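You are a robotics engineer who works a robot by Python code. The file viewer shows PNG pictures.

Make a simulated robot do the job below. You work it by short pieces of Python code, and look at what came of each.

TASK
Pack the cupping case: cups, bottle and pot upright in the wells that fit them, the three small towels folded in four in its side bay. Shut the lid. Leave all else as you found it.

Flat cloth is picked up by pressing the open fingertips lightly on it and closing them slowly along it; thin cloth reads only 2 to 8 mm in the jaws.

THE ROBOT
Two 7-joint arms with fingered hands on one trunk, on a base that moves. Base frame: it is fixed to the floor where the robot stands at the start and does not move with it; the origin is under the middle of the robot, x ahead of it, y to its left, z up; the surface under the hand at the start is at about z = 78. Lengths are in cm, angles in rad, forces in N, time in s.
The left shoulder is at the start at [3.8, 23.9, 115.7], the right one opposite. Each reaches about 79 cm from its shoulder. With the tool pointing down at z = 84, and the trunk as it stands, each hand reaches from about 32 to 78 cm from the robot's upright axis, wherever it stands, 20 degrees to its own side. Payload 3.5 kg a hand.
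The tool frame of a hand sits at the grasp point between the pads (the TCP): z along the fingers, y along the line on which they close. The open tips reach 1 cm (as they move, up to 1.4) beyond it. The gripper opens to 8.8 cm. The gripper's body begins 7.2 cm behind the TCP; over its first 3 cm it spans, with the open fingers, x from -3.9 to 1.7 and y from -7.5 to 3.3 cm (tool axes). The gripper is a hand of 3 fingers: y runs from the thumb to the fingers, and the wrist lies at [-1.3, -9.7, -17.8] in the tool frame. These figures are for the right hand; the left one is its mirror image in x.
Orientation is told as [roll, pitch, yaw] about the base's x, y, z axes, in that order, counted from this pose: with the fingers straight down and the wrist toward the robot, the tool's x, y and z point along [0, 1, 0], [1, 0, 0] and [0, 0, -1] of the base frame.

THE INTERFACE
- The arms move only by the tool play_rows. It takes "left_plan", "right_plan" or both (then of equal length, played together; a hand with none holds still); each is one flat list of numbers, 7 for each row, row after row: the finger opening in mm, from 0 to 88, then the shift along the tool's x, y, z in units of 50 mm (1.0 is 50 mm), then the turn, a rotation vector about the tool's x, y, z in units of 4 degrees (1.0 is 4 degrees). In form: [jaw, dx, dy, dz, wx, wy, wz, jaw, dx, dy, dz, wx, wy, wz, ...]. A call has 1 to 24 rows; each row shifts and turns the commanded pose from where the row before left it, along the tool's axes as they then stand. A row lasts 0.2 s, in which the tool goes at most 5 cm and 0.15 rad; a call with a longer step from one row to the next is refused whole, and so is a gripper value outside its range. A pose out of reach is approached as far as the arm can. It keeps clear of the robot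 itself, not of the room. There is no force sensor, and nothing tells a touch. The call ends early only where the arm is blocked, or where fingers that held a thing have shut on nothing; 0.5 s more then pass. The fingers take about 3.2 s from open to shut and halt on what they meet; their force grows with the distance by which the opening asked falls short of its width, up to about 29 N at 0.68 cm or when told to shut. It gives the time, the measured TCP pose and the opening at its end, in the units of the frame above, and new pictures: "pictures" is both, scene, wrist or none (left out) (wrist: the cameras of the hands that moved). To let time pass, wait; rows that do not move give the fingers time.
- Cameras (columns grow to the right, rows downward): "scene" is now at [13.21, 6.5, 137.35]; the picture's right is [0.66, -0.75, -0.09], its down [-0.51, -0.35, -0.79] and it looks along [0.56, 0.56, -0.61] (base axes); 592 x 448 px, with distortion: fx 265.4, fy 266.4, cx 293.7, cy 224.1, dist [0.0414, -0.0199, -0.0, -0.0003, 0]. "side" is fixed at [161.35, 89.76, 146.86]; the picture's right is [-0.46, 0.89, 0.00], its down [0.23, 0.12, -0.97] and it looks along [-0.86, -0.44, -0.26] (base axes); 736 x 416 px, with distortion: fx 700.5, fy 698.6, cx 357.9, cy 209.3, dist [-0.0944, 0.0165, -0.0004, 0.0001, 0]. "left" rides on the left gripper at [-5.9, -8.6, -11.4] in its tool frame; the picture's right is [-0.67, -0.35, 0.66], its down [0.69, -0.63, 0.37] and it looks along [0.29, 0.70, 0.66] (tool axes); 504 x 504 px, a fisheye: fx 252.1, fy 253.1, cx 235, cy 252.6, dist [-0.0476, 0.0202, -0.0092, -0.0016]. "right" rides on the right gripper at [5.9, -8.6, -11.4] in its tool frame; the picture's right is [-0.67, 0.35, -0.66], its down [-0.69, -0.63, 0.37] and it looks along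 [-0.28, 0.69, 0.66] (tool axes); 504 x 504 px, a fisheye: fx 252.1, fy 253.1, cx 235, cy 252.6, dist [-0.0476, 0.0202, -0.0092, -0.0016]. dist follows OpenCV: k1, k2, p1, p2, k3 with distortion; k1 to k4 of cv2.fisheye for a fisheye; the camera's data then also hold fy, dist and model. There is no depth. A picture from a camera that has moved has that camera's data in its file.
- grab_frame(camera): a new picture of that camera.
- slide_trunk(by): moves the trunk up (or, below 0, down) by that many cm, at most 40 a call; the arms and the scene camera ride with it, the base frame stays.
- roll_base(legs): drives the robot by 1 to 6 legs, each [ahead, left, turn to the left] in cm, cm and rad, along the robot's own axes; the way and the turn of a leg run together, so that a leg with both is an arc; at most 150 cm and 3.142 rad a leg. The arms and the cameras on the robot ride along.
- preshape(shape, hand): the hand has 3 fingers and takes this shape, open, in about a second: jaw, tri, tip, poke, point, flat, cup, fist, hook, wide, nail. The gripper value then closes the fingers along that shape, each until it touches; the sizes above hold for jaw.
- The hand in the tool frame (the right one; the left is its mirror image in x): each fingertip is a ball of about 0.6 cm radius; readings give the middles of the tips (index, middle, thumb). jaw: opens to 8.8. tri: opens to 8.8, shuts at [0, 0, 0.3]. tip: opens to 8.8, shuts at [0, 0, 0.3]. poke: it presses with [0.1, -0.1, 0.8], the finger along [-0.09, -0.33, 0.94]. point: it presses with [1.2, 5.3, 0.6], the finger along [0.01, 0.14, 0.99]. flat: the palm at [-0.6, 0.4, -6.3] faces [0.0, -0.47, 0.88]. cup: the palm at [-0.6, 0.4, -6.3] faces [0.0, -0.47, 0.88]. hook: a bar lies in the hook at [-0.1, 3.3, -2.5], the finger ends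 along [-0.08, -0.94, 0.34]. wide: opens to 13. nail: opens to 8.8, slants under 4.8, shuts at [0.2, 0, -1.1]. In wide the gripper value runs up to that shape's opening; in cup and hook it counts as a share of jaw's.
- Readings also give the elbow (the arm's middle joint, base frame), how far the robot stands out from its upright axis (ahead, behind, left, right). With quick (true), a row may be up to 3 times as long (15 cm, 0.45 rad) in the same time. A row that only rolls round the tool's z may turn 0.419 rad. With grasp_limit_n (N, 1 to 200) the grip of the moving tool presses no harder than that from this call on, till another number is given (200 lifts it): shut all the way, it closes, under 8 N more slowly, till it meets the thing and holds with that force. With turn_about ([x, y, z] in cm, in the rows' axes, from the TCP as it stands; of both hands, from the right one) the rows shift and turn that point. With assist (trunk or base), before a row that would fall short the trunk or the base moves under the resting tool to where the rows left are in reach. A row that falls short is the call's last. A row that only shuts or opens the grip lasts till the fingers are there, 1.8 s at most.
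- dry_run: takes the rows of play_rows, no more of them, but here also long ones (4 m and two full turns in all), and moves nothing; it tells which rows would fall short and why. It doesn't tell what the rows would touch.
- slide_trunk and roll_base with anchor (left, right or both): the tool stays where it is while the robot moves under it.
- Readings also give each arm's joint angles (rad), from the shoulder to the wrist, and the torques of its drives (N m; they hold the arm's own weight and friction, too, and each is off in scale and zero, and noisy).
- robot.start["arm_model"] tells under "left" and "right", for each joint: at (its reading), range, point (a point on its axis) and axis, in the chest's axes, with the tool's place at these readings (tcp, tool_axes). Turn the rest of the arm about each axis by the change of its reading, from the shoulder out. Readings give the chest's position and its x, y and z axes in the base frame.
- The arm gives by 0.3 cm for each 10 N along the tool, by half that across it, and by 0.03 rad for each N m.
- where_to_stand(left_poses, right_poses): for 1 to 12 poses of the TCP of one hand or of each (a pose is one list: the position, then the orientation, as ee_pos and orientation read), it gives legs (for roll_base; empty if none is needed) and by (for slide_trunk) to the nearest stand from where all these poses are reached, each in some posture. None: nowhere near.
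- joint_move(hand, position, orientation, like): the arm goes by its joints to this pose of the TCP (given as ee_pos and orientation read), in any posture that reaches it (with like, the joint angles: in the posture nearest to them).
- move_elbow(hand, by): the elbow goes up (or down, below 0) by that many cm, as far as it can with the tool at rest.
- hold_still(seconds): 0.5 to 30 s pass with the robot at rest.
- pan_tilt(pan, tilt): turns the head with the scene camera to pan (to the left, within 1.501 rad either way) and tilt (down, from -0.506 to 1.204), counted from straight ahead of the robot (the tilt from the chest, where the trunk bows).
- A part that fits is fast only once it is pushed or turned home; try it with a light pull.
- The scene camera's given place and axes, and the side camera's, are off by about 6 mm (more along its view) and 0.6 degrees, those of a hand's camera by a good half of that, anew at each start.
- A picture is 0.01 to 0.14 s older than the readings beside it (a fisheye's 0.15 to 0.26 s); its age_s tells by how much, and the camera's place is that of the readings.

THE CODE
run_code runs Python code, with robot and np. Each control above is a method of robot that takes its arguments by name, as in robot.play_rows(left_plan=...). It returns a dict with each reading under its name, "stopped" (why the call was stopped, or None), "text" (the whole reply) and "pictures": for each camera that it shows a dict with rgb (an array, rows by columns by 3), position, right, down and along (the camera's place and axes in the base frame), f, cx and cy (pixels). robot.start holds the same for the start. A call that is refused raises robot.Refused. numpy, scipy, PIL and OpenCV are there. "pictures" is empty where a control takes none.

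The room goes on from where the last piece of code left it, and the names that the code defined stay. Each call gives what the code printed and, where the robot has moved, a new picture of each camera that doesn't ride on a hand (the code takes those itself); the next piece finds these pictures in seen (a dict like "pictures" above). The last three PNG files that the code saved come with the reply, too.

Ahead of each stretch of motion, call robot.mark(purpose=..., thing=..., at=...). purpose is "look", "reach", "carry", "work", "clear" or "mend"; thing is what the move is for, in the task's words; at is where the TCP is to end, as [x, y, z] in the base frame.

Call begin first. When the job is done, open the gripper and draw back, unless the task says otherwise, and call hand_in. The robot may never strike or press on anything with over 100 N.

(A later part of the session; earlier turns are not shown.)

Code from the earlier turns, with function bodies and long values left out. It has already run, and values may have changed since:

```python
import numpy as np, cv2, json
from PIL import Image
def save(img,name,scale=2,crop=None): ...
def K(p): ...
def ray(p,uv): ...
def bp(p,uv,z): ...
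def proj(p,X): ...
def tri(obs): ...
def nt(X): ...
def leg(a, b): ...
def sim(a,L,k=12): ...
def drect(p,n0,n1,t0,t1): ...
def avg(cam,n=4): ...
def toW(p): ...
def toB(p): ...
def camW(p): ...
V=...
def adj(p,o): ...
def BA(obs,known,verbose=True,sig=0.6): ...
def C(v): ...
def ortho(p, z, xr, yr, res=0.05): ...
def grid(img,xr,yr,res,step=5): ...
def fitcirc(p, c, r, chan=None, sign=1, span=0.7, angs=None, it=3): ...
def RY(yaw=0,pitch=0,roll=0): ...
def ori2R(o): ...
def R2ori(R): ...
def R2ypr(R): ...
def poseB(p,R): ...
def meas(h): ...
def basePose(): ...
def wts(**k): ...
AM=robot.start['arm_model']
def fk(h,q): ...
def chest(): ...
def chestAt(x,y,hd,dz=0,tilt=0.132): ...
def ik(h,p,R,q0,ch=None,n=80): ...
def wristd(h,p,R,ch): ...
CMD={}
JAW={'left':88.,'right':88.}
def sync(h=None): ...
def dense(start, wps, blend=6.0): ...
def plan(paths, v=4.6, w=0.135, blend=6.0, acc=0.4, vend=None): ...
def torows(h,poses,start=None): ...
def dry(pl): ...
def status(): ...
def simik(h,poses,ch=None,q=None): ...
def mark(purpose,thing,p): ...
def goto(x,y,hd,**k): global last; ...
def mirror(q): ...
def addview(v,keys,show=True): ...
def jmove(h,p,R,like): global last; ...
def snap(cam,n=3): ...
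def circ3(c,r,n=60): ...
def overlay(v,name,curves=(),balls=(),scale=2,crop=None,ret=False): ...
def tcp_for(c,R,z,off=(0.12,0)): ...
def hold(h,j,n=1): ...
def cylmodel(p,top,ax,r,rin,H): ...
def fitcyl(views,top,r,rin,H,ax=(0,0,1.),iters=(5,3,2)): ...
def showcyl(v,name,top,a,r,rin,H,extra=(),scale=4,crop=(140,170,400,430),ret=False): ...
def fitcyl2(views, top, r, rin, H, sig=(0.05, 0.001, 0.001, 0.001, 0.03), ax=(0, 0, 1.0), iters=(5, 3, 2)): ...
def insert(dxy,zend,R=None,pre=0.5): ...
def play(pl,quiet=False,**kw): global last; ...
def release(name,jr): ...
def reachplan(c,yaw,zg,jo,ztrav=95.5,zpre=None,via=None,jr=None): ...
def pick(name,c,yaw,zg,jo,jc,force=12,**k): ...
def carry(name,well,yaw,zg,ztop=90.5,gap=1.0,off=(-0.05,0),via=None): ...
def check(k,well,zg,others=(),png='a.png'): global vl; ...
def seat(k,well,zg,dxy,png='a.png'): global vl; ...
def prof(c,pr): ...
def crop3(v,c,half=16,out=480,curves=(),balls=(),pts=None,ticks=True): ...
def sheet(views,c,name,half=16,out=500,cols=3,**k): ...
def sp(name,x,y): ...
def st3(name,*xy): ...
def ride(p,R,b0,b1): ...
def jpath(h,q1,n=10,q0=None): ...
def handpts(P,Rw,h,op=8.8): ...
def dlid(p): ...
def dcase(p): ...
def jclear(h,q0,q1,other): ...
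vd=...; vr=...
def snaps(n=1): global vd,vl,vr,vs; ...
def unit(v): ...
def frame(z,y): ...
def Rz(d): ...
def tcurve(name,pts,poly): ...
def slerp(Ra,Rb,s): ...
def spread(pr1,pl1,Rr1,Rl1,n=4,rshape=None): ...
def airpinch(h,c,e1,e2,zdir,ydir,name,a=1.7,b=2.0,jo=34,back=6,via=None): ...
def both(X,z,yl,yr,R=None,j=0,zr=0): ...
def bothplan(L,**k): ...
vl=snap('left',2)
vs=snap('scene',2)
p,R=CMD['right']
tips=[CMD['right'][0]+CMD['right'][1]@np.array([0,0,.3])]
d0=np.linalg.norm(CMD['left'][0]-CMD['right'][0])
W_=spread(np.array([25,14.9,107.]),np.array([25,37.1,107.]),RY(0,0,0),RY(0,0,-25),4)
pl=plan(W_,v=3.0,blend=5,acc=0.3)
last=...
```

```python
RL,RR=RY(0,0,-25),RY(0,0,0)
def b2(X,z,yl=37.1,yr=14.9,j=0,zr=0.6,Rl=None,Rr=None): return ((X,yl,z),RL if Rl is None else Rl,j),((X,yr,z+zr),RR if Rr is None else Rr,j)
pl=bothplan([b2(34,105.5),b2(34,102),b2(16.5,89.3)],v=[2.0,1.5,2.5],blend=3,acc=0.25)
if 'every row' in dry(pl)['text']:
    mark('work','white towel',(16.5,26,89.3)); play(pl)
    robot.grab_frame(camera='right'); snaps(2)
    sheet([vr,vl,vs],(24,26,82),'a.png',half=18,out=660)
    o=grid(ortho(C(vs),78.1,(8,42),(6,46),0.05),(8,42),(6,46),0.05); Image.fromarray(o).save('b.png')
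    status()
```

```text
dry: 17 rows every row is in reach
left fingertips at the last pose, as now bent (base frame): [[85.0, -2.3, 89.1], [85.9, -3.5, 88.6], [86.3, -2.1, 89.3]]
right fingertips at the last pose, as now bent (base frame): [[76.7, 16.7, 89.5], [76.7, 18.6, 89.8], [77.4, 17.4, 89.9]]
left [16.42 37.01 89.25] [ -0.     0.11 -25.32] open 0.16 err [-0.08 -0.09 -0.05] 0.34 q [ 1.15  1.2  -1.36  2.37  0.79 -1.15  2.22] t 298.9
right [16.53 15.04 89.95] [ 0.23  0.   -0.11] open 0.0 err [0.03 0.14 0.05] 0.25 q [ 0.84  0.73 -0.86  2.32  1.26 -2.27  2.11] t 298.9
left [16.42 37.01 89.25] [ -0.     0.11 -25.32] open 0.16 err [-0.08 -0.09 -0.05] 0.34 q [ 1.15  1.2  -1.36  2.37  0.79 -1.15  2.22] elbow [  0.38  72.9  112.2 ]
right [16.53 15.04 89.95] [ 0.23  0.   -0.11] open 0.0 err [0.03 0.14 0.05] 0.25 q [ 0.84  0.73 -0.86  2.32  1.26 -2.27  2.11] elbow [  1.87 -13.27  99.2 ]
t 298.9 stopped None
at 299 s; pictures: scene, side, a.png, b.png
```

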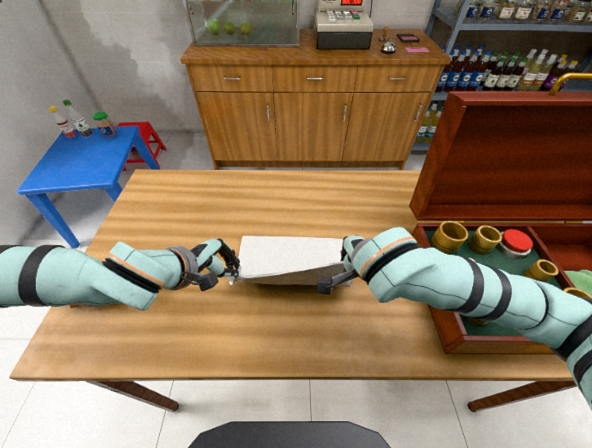

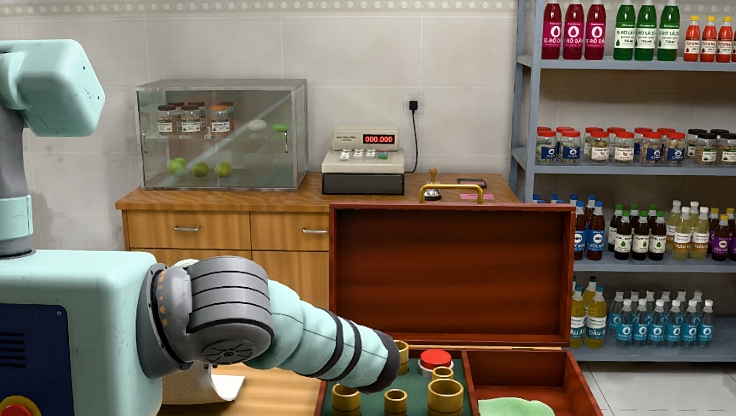

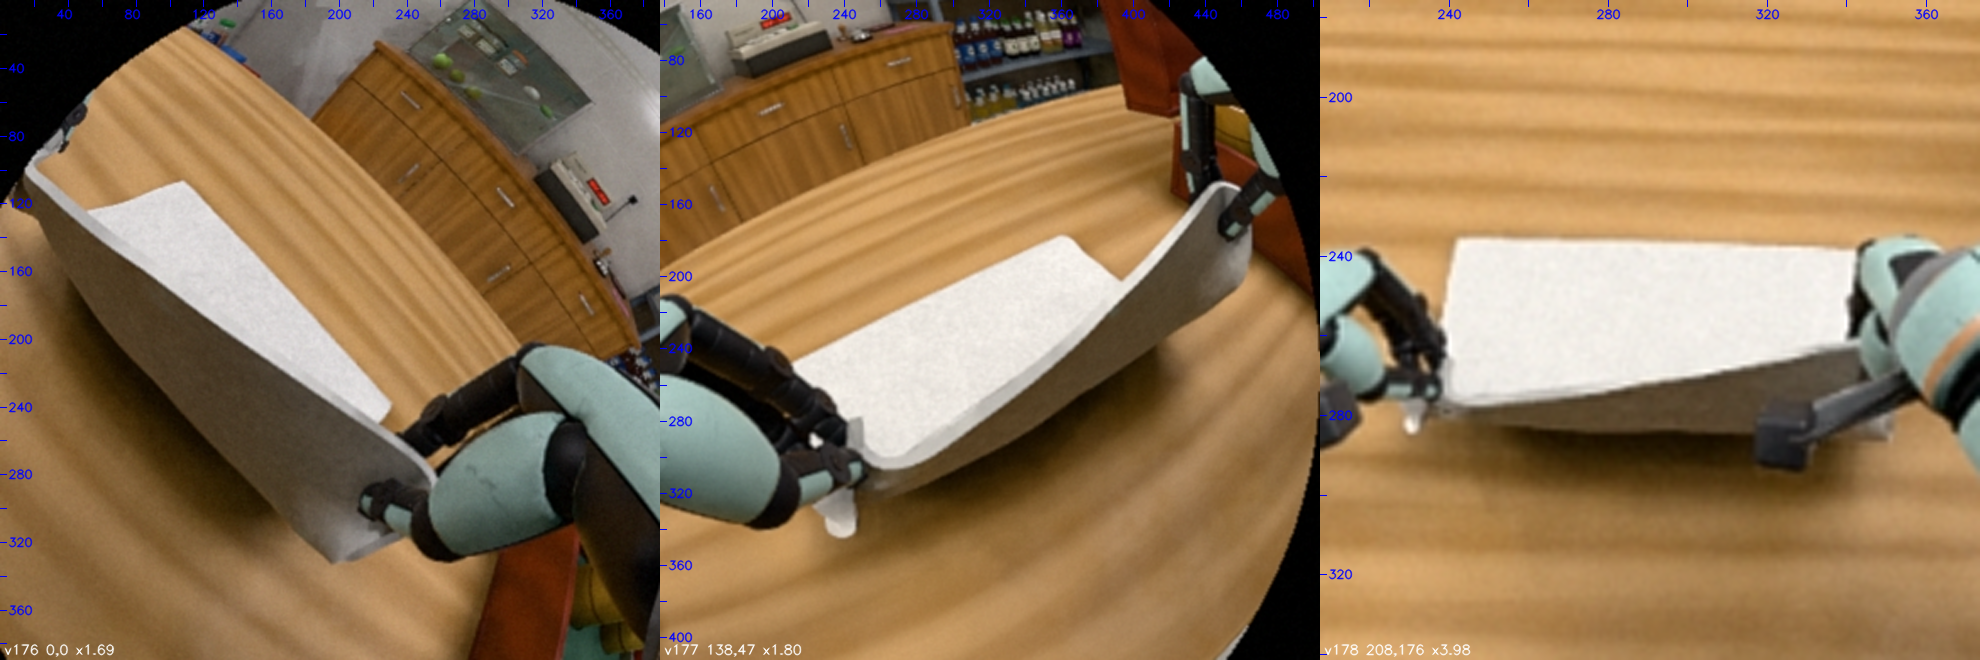

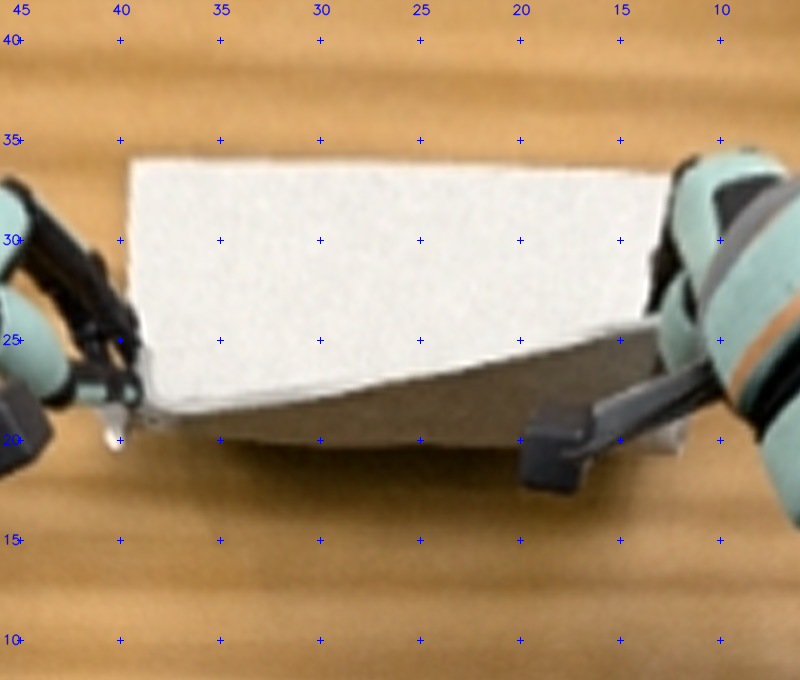

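```python
FL=st3('a.png',(184,181),(1457,239)); FR=st3('a.png',(392,403),(1068,236)); print(np.linalg.norm(FL-FR))
print(bp(*sp('a.png',184,181),78.2),bp(*sp('a.png',392,403),78.2),bp(*sp('a.png',1068,236),78.2))
st3('a.png',(335,562),(1250,278),(1888,438))
st3('a.png',(843,535),(1412,430))
```

```text
[33.95 39.42 78.18] [0.06, 0.06]
[31.16 13.19 79.79] [0.36, 0.36]
26.42532759337971
[34.01 39.39 78.2 ] [33.46 12.49 78.2 ] [32.29 11.85 78.2 ]
[14.52 14.37 87.37] [0.23, 0.32, 0.13]
[15.75 38.31 85.54] [0.08, 0.08]
at 299 s; pictures: none, as the robot has not moved
```

```python
print(np.array(AM['right']['range']))
RL2,RR2=RY(0,12,-35),RY(0,12,0)
W_={'left':[((25.5,37.3,87.3),RY(0,5,-30),0),((31.6,37.5,81.0),RL2,0)],'right':[((24,15,87.8),RY(0,5,0),0),((29.7,14.9,81.0),RR2,0)]}
pl=plan(W_,v=[2.8,2.0],blend=5,acc=0.3)
for h in pl:
    q,w,mm,el=simik(h,pl[h]); print(h,q,w,mm,el)
if 'every row' in dry(pl)['text']:
    mark('work','white towel',(31,26,81)); play(pl)
    robot.grab_frame(camera='right'); snaps(2)
    sheet([vr,vl,vs],(28,26,80),'a.png',half=17,out=660)
    o=grid(ortho(C(vs),78.5,(8,42),(6,46),0.05),(8,42),(6,46),0.05); Image.fromarray(o).save('b.png')
    Image.fromarray(np.hstack([cv2.resize(V[v]['rgb'][130:450,60:420],None,fx=2.6,fy=2.6,interpolation=cv2.INTER_CUBIC) for v in (vl,vr)])).save('c.png')
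```

```text
[[-1.15  2.97]
 [-0.4   2.57]
 [-2.57  2.57]
 [ 0.03  2.51]
 [-2.86  2.86]
 [-2.86  2.86]
 [-3.    3.  ]]
left [ 1.3   0.91 -1.58  1.46  1.45 -0.43  1.33] 0.043002901417443944 [1.67 1.31 0.98 0.21 1.41 1.79 0.84] [  6.51  65.68 110.59]
right [ 0.94  0.56 -0.84  1.53  1.13 -1.7   1.46] 0.04642250658981712 [2.   0.96 1.72 0.25 1.62 0.64 0.94] [ 5.   -8.   99.01]
dry: 9 rows every row is in reach
left fingertips at the last pose, as now bent (base frame): [[71.3, -8.8, 80.7], [72.4, -9.7, 80.0], [72.6, -8.6, 81.1]]
right fingertips at the last pose, as now bent (base frame): [[64.7, 11.4, 80.5], [64.6, 13.3, 80.9], [65.4, 12.0, 81.1]]
EXTRA ['stopped in row 8 (left hand): the held thing left the tool; the commanded pose is now the measured one']
STOPPED stopped in row 8 (left hand): the held thing left the tool; the commanded pose is now the measured one
left [29.87 37.4  82.68] [ -0.    10.31 -33.69] open 0.0 err [-1.73 -0.1   1.68] 2.14 q [ 1.29  0.97 -1.54  1.62  1.23 -0.51  1.57] elbow [  5.44  67.51 111.5 ]
right [28.14 15.02 82.83] [ 0.23 10.2  -0.29] open 0.0 err [-1.56  0.12  1.83] 1.84 q [ 0.92  0.6  -0.83  1.68  1.14 -1.79  1.55] elbow [ 4.35 -9.11 99.3 ]
t 300.9 stopped stopped in row 8 (left hand): the held thing left the tool; the commanded pose is now the measured one
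at 301 s; pictures: scene, side, a.png, b.png, c.png
```

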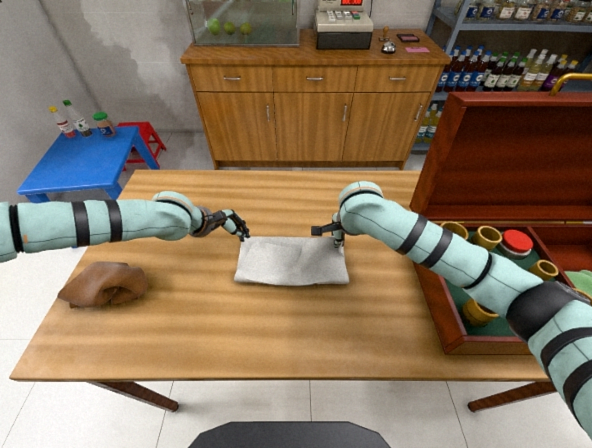

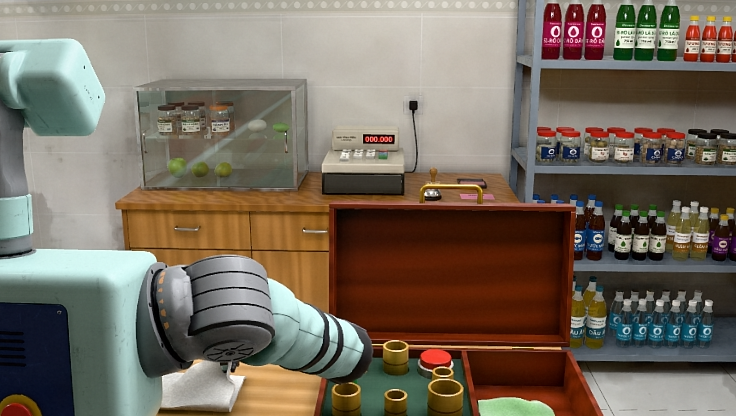

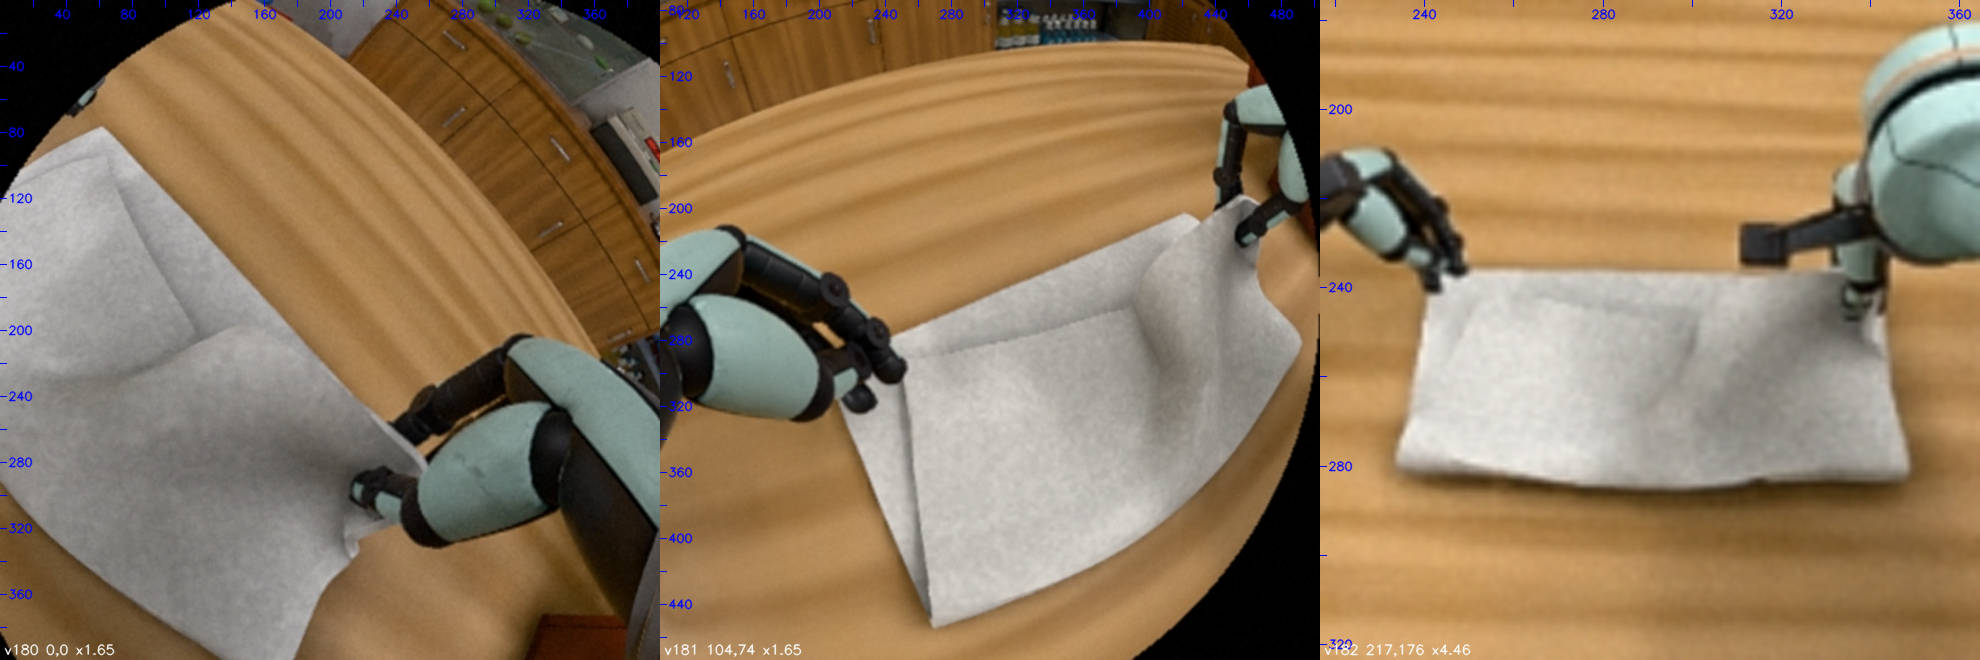

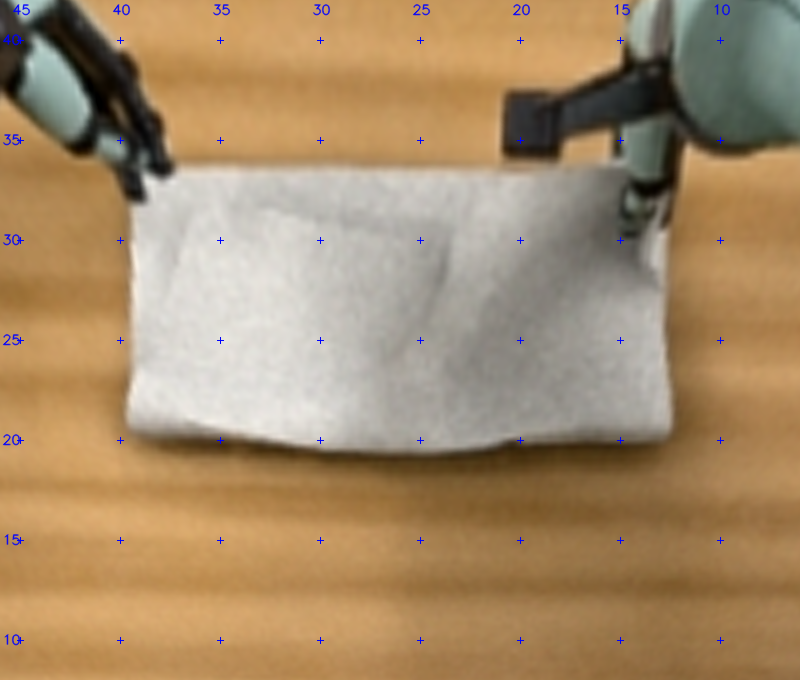

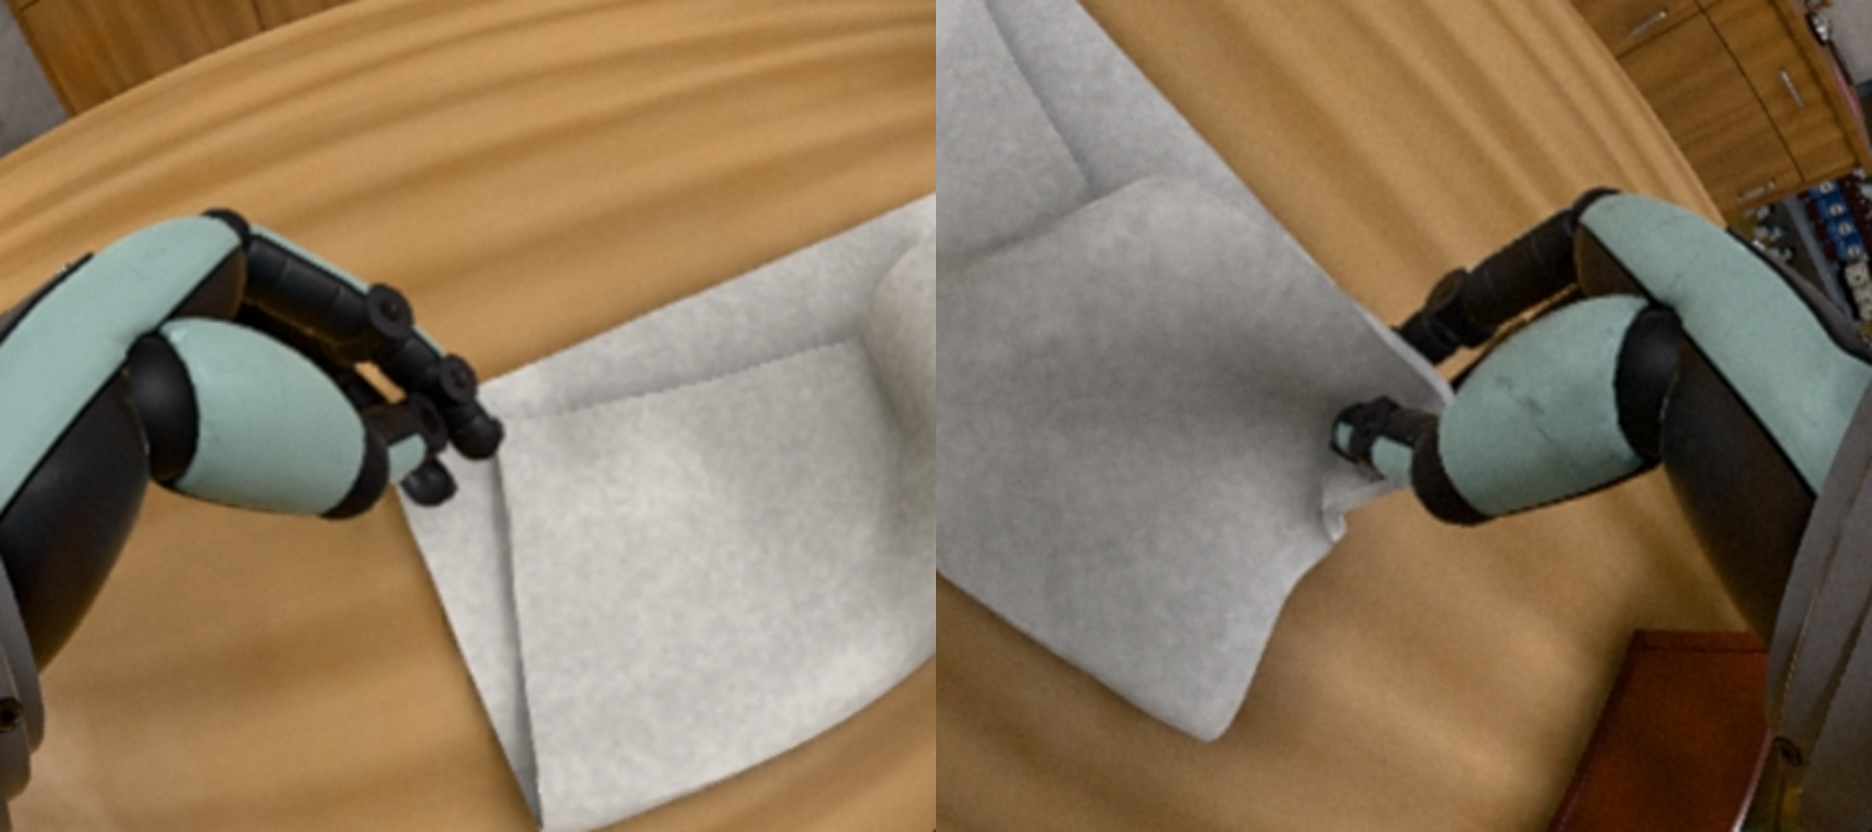

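```python
snaps(4)
def enh(name):
    im=np.array(Image.open(name)).astype(float); im=np.clip((im-110)*2.0,0,255).astype(np.uint8); Image.fromarray(im).save(name)
sheet([vr,vl,vs],(27,36,79),'a.png',half=8.5,out=660); enh('a.png')
sheet([vr,vl,vs,vd],(27,22,80),'b.png',half=10,out=490,cols=4); enh('b.png')
status(); print([toW(p) for p in np.array(last['left_fingertips'])], last['left_fingertips'])
```

```text
left [29.87 37.4  82.68] [ -0.    10.31 -33.69] open 0.0 err [0. 0. 0.] 0.0 q [ 1.29  0.97 -1.54  1.62  1.23 -0.51  1.57] elbow [  5.44  67.51 111.5 ]
right [28.14 15.02 82.83] [ 0.23 10.2  -0.29] open 0.0 err [0. 0. 0.] 0.0 q [ 0.92  0.6  -0.83  1.68  1.14 -1.79  1.55] elbow [ 4.35 -9.11 99.3 ]
t 300.9 stopped stopped in row 8 (left hand): the held thing left the tool; the commanded pose is now the measured one
[array([94.84, -0.03,  0.08]), array([93.59,  0.78, -0.25]), array([93.77, -1.02, -0.39])] [[-0.51, -0.19, 0.08], [0.96, -0.43, -0.25], [0.07, 1.15, -0.39]]
at 301 s; pictures: a.png, b.png
```

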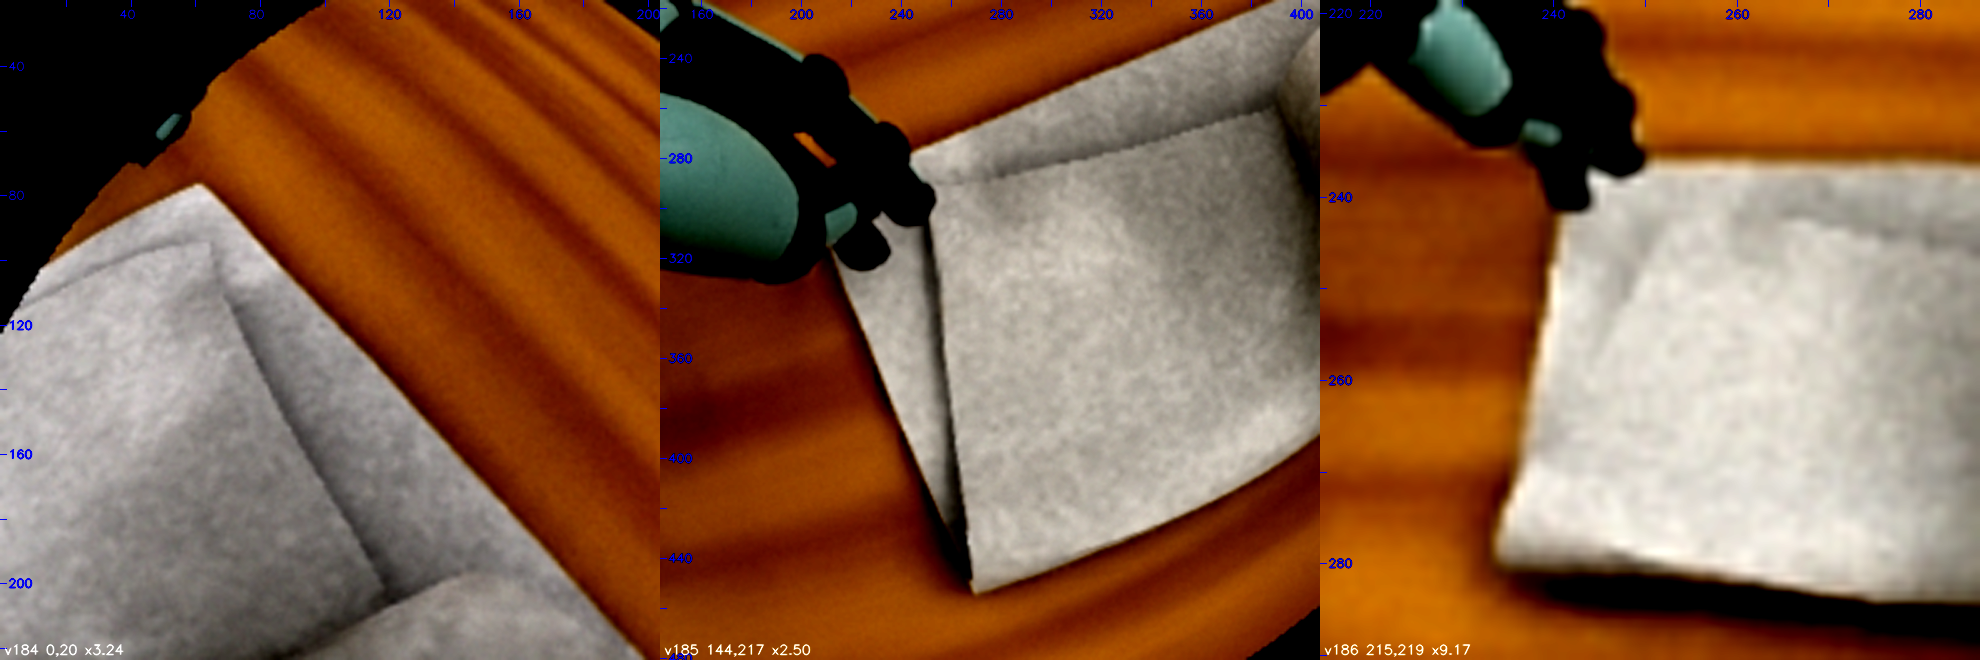

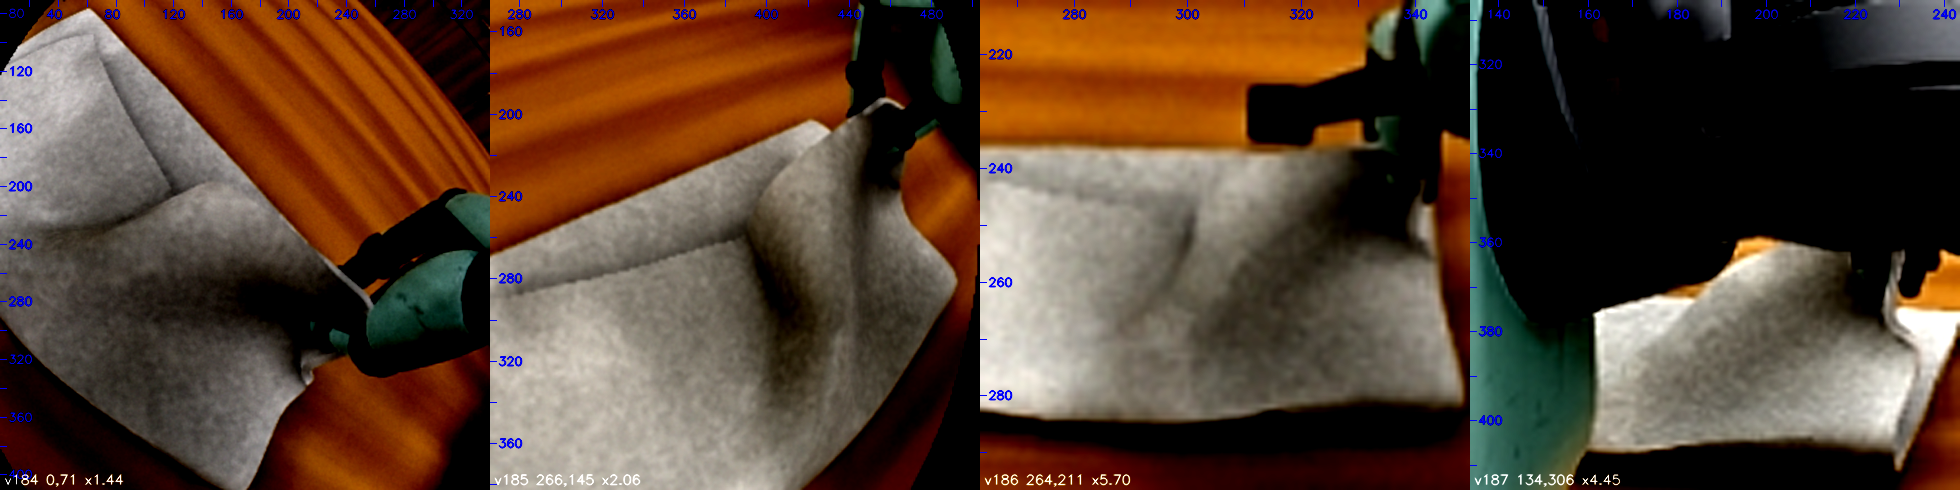

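```python
print(last['right_fingertips'])
print('top corner');TC=st3('a.png',(210,242),(937,183))
print('bottom corner');BC=st3('a.png',(201,183),(908,153))
E=tcurve('a.png',[(180,243),(150,250),(110,265),(70,283),(30,305)],[(930,185),(931,230),(938,300),(947,400),(960,500),(972,585)])
E2=tcurve('a.png',[(214,280),(245,340),(290,430),(340,515),(383,585)],[(940,183),(1000,180),(1100,158),(1200,130),(1275,108)])
for q in [(1000,585),(1100,545),(1200,500),(1300,440)]: print(bp(*sp('a.png',*q),79.0))
print(st3('a.png',(973,592),(1500,560)))
```

```text
[[0.53, 0.93, 0.38], [-1.1, 0.07, 0.08], [0.26, -0.09, -0.04]]
top corner
[31.87 35.53 79.28] [0.12, 0.12]
bottom corner
[31.9  36.24 81.19] [0.12, 0.12]
(180, 243) [31.23 36.   79.41] [0.0, 0.0] [930. 201.]
(150, 250) [30.41 36.33 79.42] [0.0, 0.0] [931. 228.]
(110, 265) [29.28 36.71 79.34] [0.0, 0.0] [935. 268.]
(70, 283) [28.14 37.08 79.22] [0.01, 0.01] [939. 309.]
(30, 305) [26.97 37.47 79.  ] [0.01, 0.01] [943. 353.]
(214, 280) [31.81 34.75 78.5 ] [0.0, 0.0] [961. 182.]
(245, 340) [32.66 33.81 76.14] [0.0, 0.0] [975. 181.]
(290, 430) [33.09 31.34 73.73] [0.0, 0.0] [1025.  175.]
(340, 515) [33.54 28.63 71.48] [0.0, 0.0] [1069.  165.]
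(383, 585) [33.94 26.18 69.42] [0.0, 0.0] [1101.  158.]
[20.13 38.71 79.  ]
[19.94 35.92 79.  ]
[19.57 32.93 79.  ]
[19.21 29.39 79.  ]
[20.29 39.36 79.2 ] [0.05, 0.05]
[20.29 39.36 79.2 ]
at 301 s; pictures: none, as the robot has not moved
```

```python
JAW['left']=0; JAW['right']=0
Rm=RY(-100,-15,0)
pl=plan({'left':[((30.8,37.5,84.5),RY(-45,-3,-17),20),((30.6,35.6,81.6),Rm,28)]},v=[3,2],blend=3)
q,w,mm,el=simik('left',pl['left']); print(q,w,mm,el)
if 'every row' in dry(pl)['text']:
    mark('mend','white towel',(30.2,34.5,79.7)); play(pl)
    print(last['left_fingertips'])
    robot.grab_frame(camera='left'); snaps(2)
    tips=[CMD['left'][0]+CMD['left'][1]@np.array(t) for t in last['left_fingertips']]; print(tips)
    sheet([vr,vl,vs],(30,36,79.5),'a.png',half=7,out=660,balls=[(p,.6) for p in tips])
```

```text
[ 1.14  0.56 -1.    0.82  2.55 -1.47 -1.18] 0.042304038143692976 [1.59 0.96 0.92 0.78 0.31 1.39 1.53] [  7.89  57.93 103.71]
dry: 29 rows every row is in reach
left fingertips at the last pose, as now bent (base frame): [[73.2, -6.4, 81.6], [71.8, -7.3, 81.6], [72.4, -6.0, 82.0]]
left [30.66 35.49 81.54] [-99.88 -14.9   -0.11] open 2.5 err [ 0.06 -0.11 -0.06] 0.18 q [ 1.12  0.55 -0.93  0.84  2.49 -1.49 -1.14] t 308.2
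[[-0.46, 1.78, 0.36], [0.9, 1.95, 0.25], [-0.08, -1.98, 0.31]]
[array([29.83, 33.89, 81.71]), array([31.15, 33.53, 81.86]), array([30.84, 37.42, 80.79])]
at 308 s; pictures: scene, side, a.png
```

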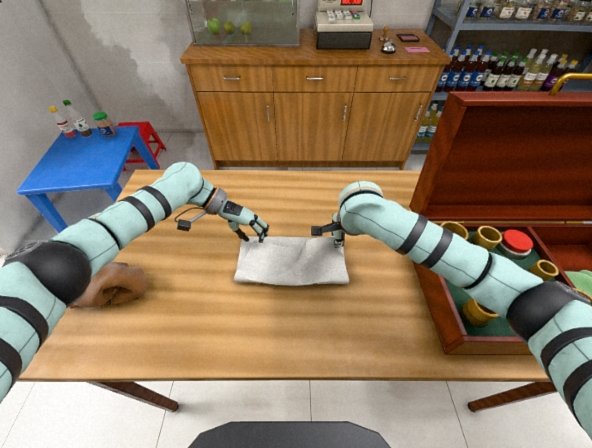

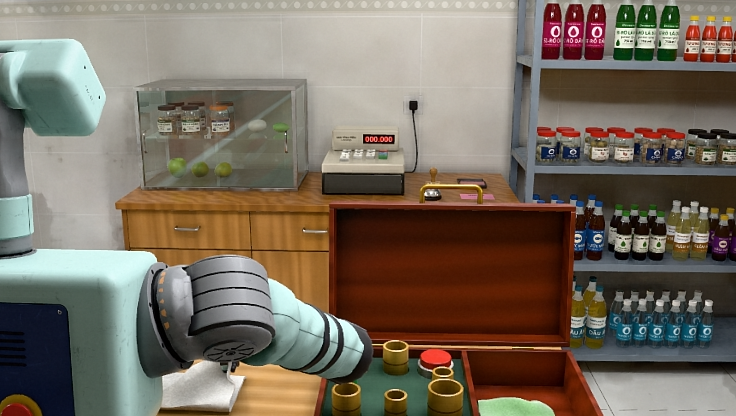

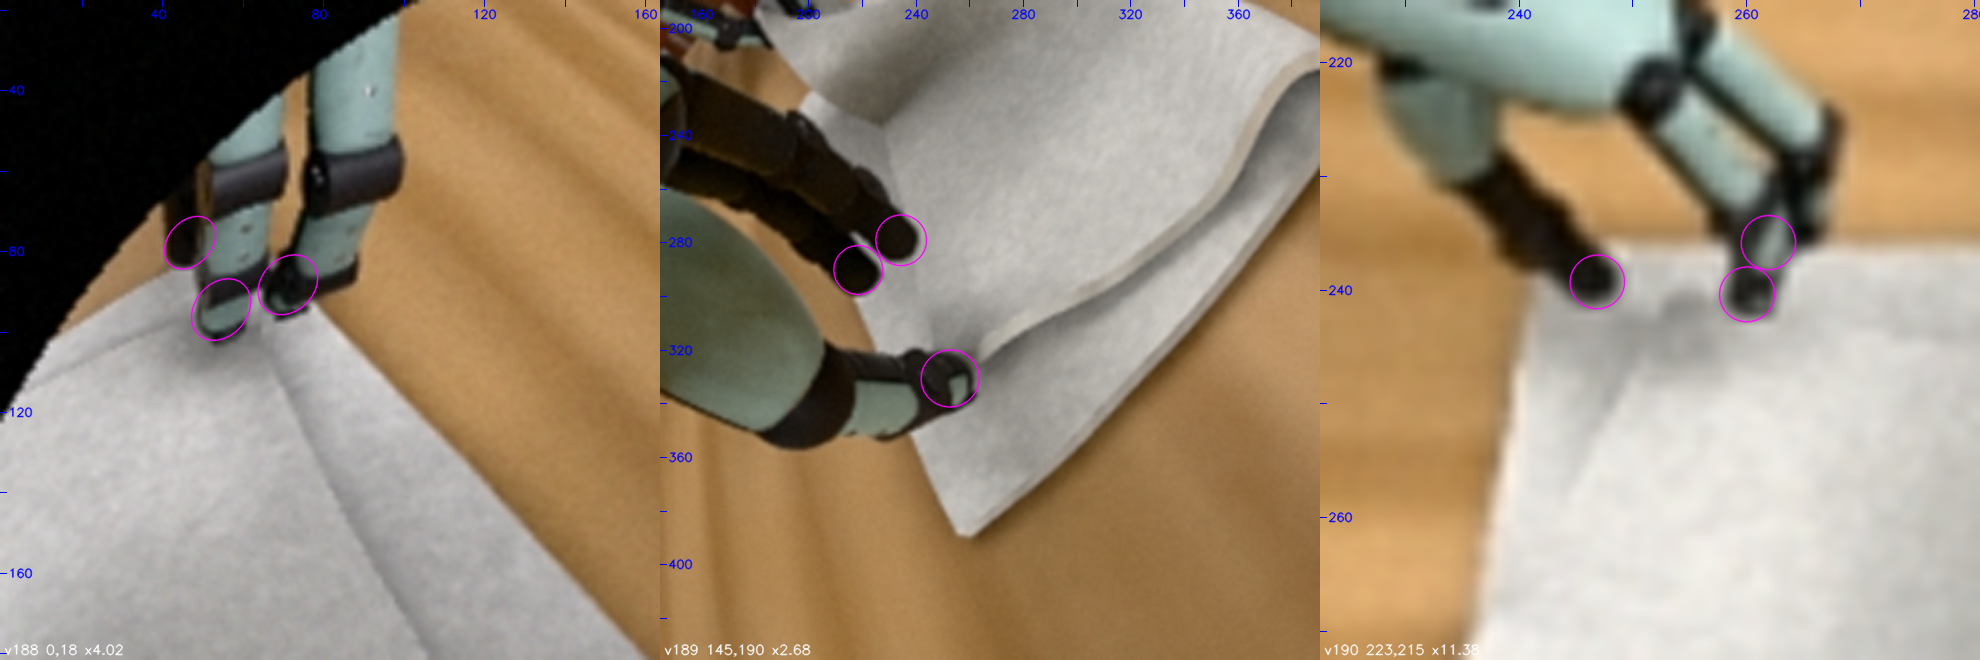

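```python
pg=np.array((29.95,35.3,79.68))
pl=plan({'left':[(pg,Rm,28)]},v=1.2)
pl['left']+=[(pg+[0,0,dz],Rm,j) for dz,j in [(-.02,24),(-.04,20),(-.02,16),(0,12),(.04,8),(.08,4),(.1,0),(.1,0)]]
mark('mend','white towel',pg); play(pl,grasp_limit_n=12)
print(last['left_fingertips'])
robot.grab_frame(camera='left'); snaps(2)
sheet([vr,vl,vs],(30,36,79.5),'a.png',half=7,out=660)
```

```text
left [30.02 35.21 79.79] [-99.88 -15.01  -0.11] open 0.9 err [ 0.07 -0.09  0.01] 0.14 q [ 1.09  0.53 -0.93  0.83  2.47 -1.47 -1.17] t 311.4
[[-0.52, 1.05, 0.21], [0.93, 0.84, 0.1], [-0.08, -0.3, 0.03]]
at 311 s; pictures: scene, side, a.png
```

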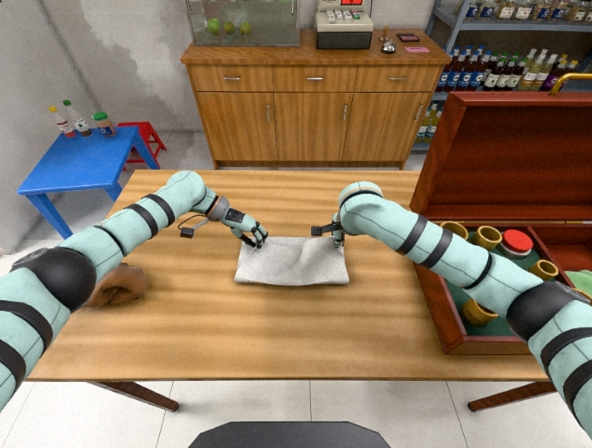

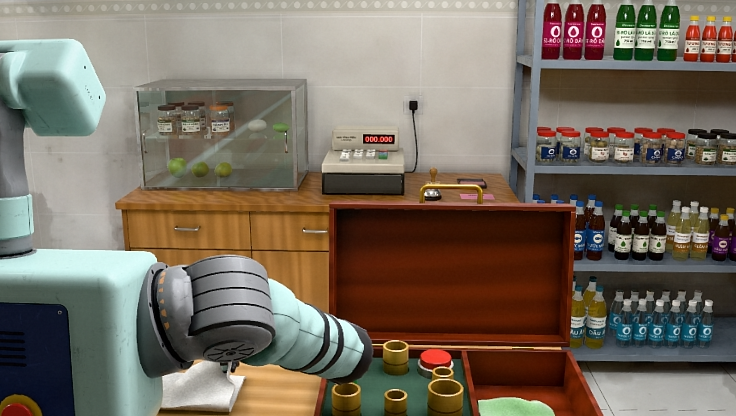

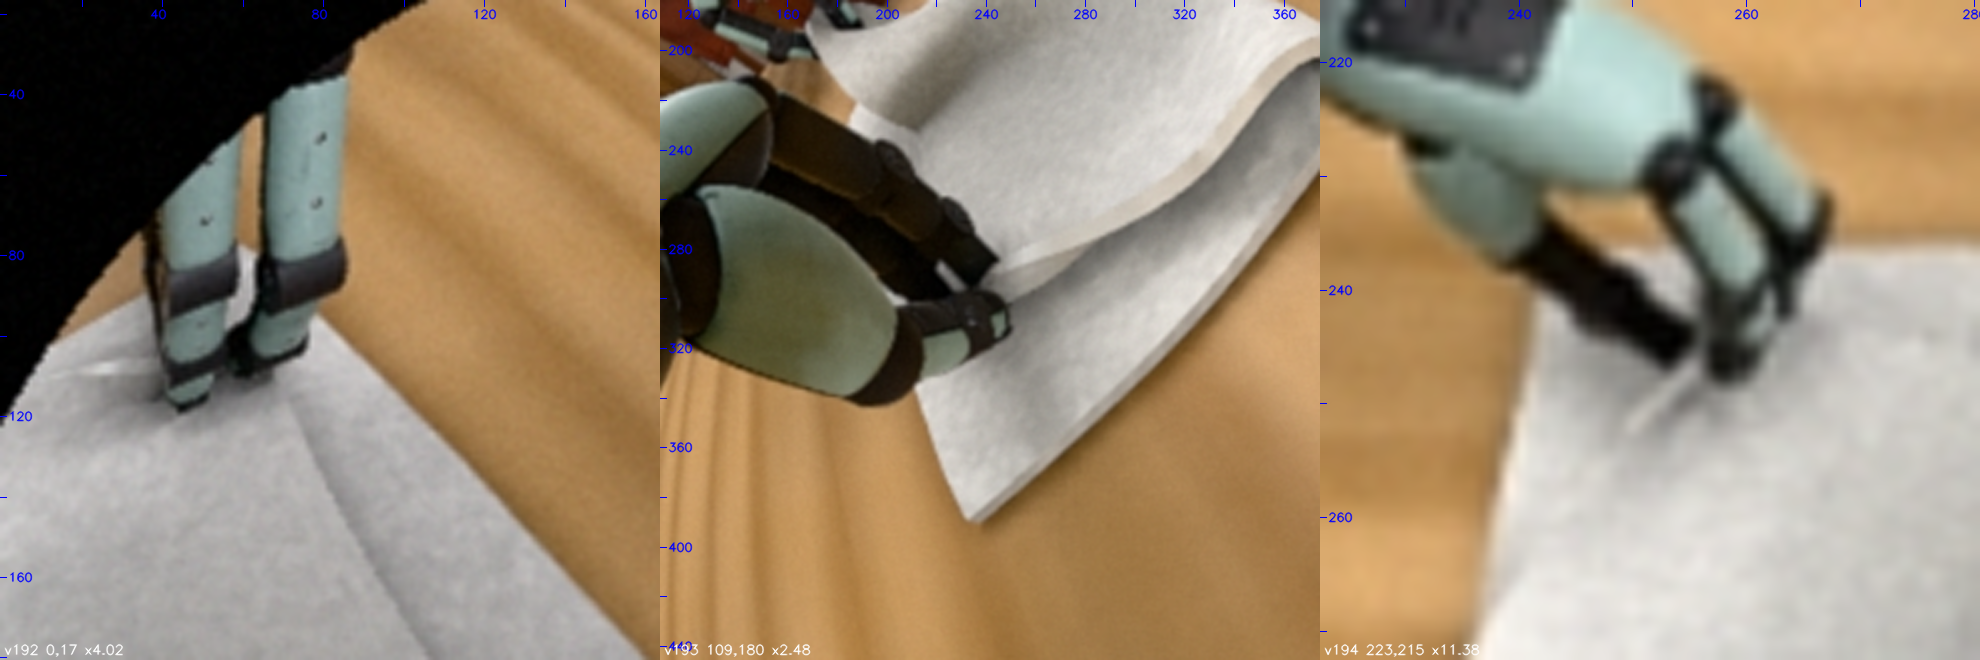

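```python
pl=plan({'left':[((30.6,36.6,80.2),RY(-97,-13),0),((31.7,39.2,80.2),RY(-90,-10),0)],'right':[((28.9,14.9,82.0),RY(0,11,0),0),((29.9,14.7,81.0),RY(0,12,0),0)]},v=1.0,blend=1.5)
if 'every row' in dry(pl)['text']:
    mark('mend','white towel',(31.7,39.2,80.2)); play(pl)
    print(last['left_fingertips'],last['right_fingertips'])
    robot.grab_frame(camera='left'); snaps(2)
    sheet([vr,vl,vs],(31,37,79.5),'a.png',half=7,out=660)
    o=grid(ortho(C(vs),78.5,(8,42),(6,46),0.05),(8,42),(6,46),0.05); Image.fromarray(o).save('b.png')
    save(V[vr]['rgb'],'c.png',2)
```

```text
dry: 7 rows every row is in reach
left fingertips at the last pose, as now bent (base frame): [[73.0, -9.5, 80.1], [71.9, -10.3, 80.2], [73.3, -10.9, 80.1]]
right fingertips at the last pose, as now bent (base frame): [[64.3, 11.7, 80.4], [64.3, 13.4, 80.9], [65.0, 12.2, 81.0]]
left [31.72 39.1  80.21] [-90.03 -10.08  -0.  ] open 0.82 err [ 0.02 -0.1   0.01] 0.09 q [ 1.07  0.64 -0.94  0.95  2.35 -1.32 -1.05] t 313.3
right [29.9  14.73 80.98] [-0.17 11.8   0.17] open 0.0 err [-0.    0.03 -0.02] 0.33 q [ 0.94  0.57 -0.83  1.54  1.13 -1.7   1.46] t 313.3
[[-0.45, 1.15, 0.24], [0.81, 0.67, 0.07], [-0.06, -0.42, 0.09]] [[0.6, 0.94, 0.38], [-1.1, 0.07, 0.08], [0.26, -0.09, -0.04]]
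at 313 s; pictures: scene, side, a.png, b.png, c.png
```

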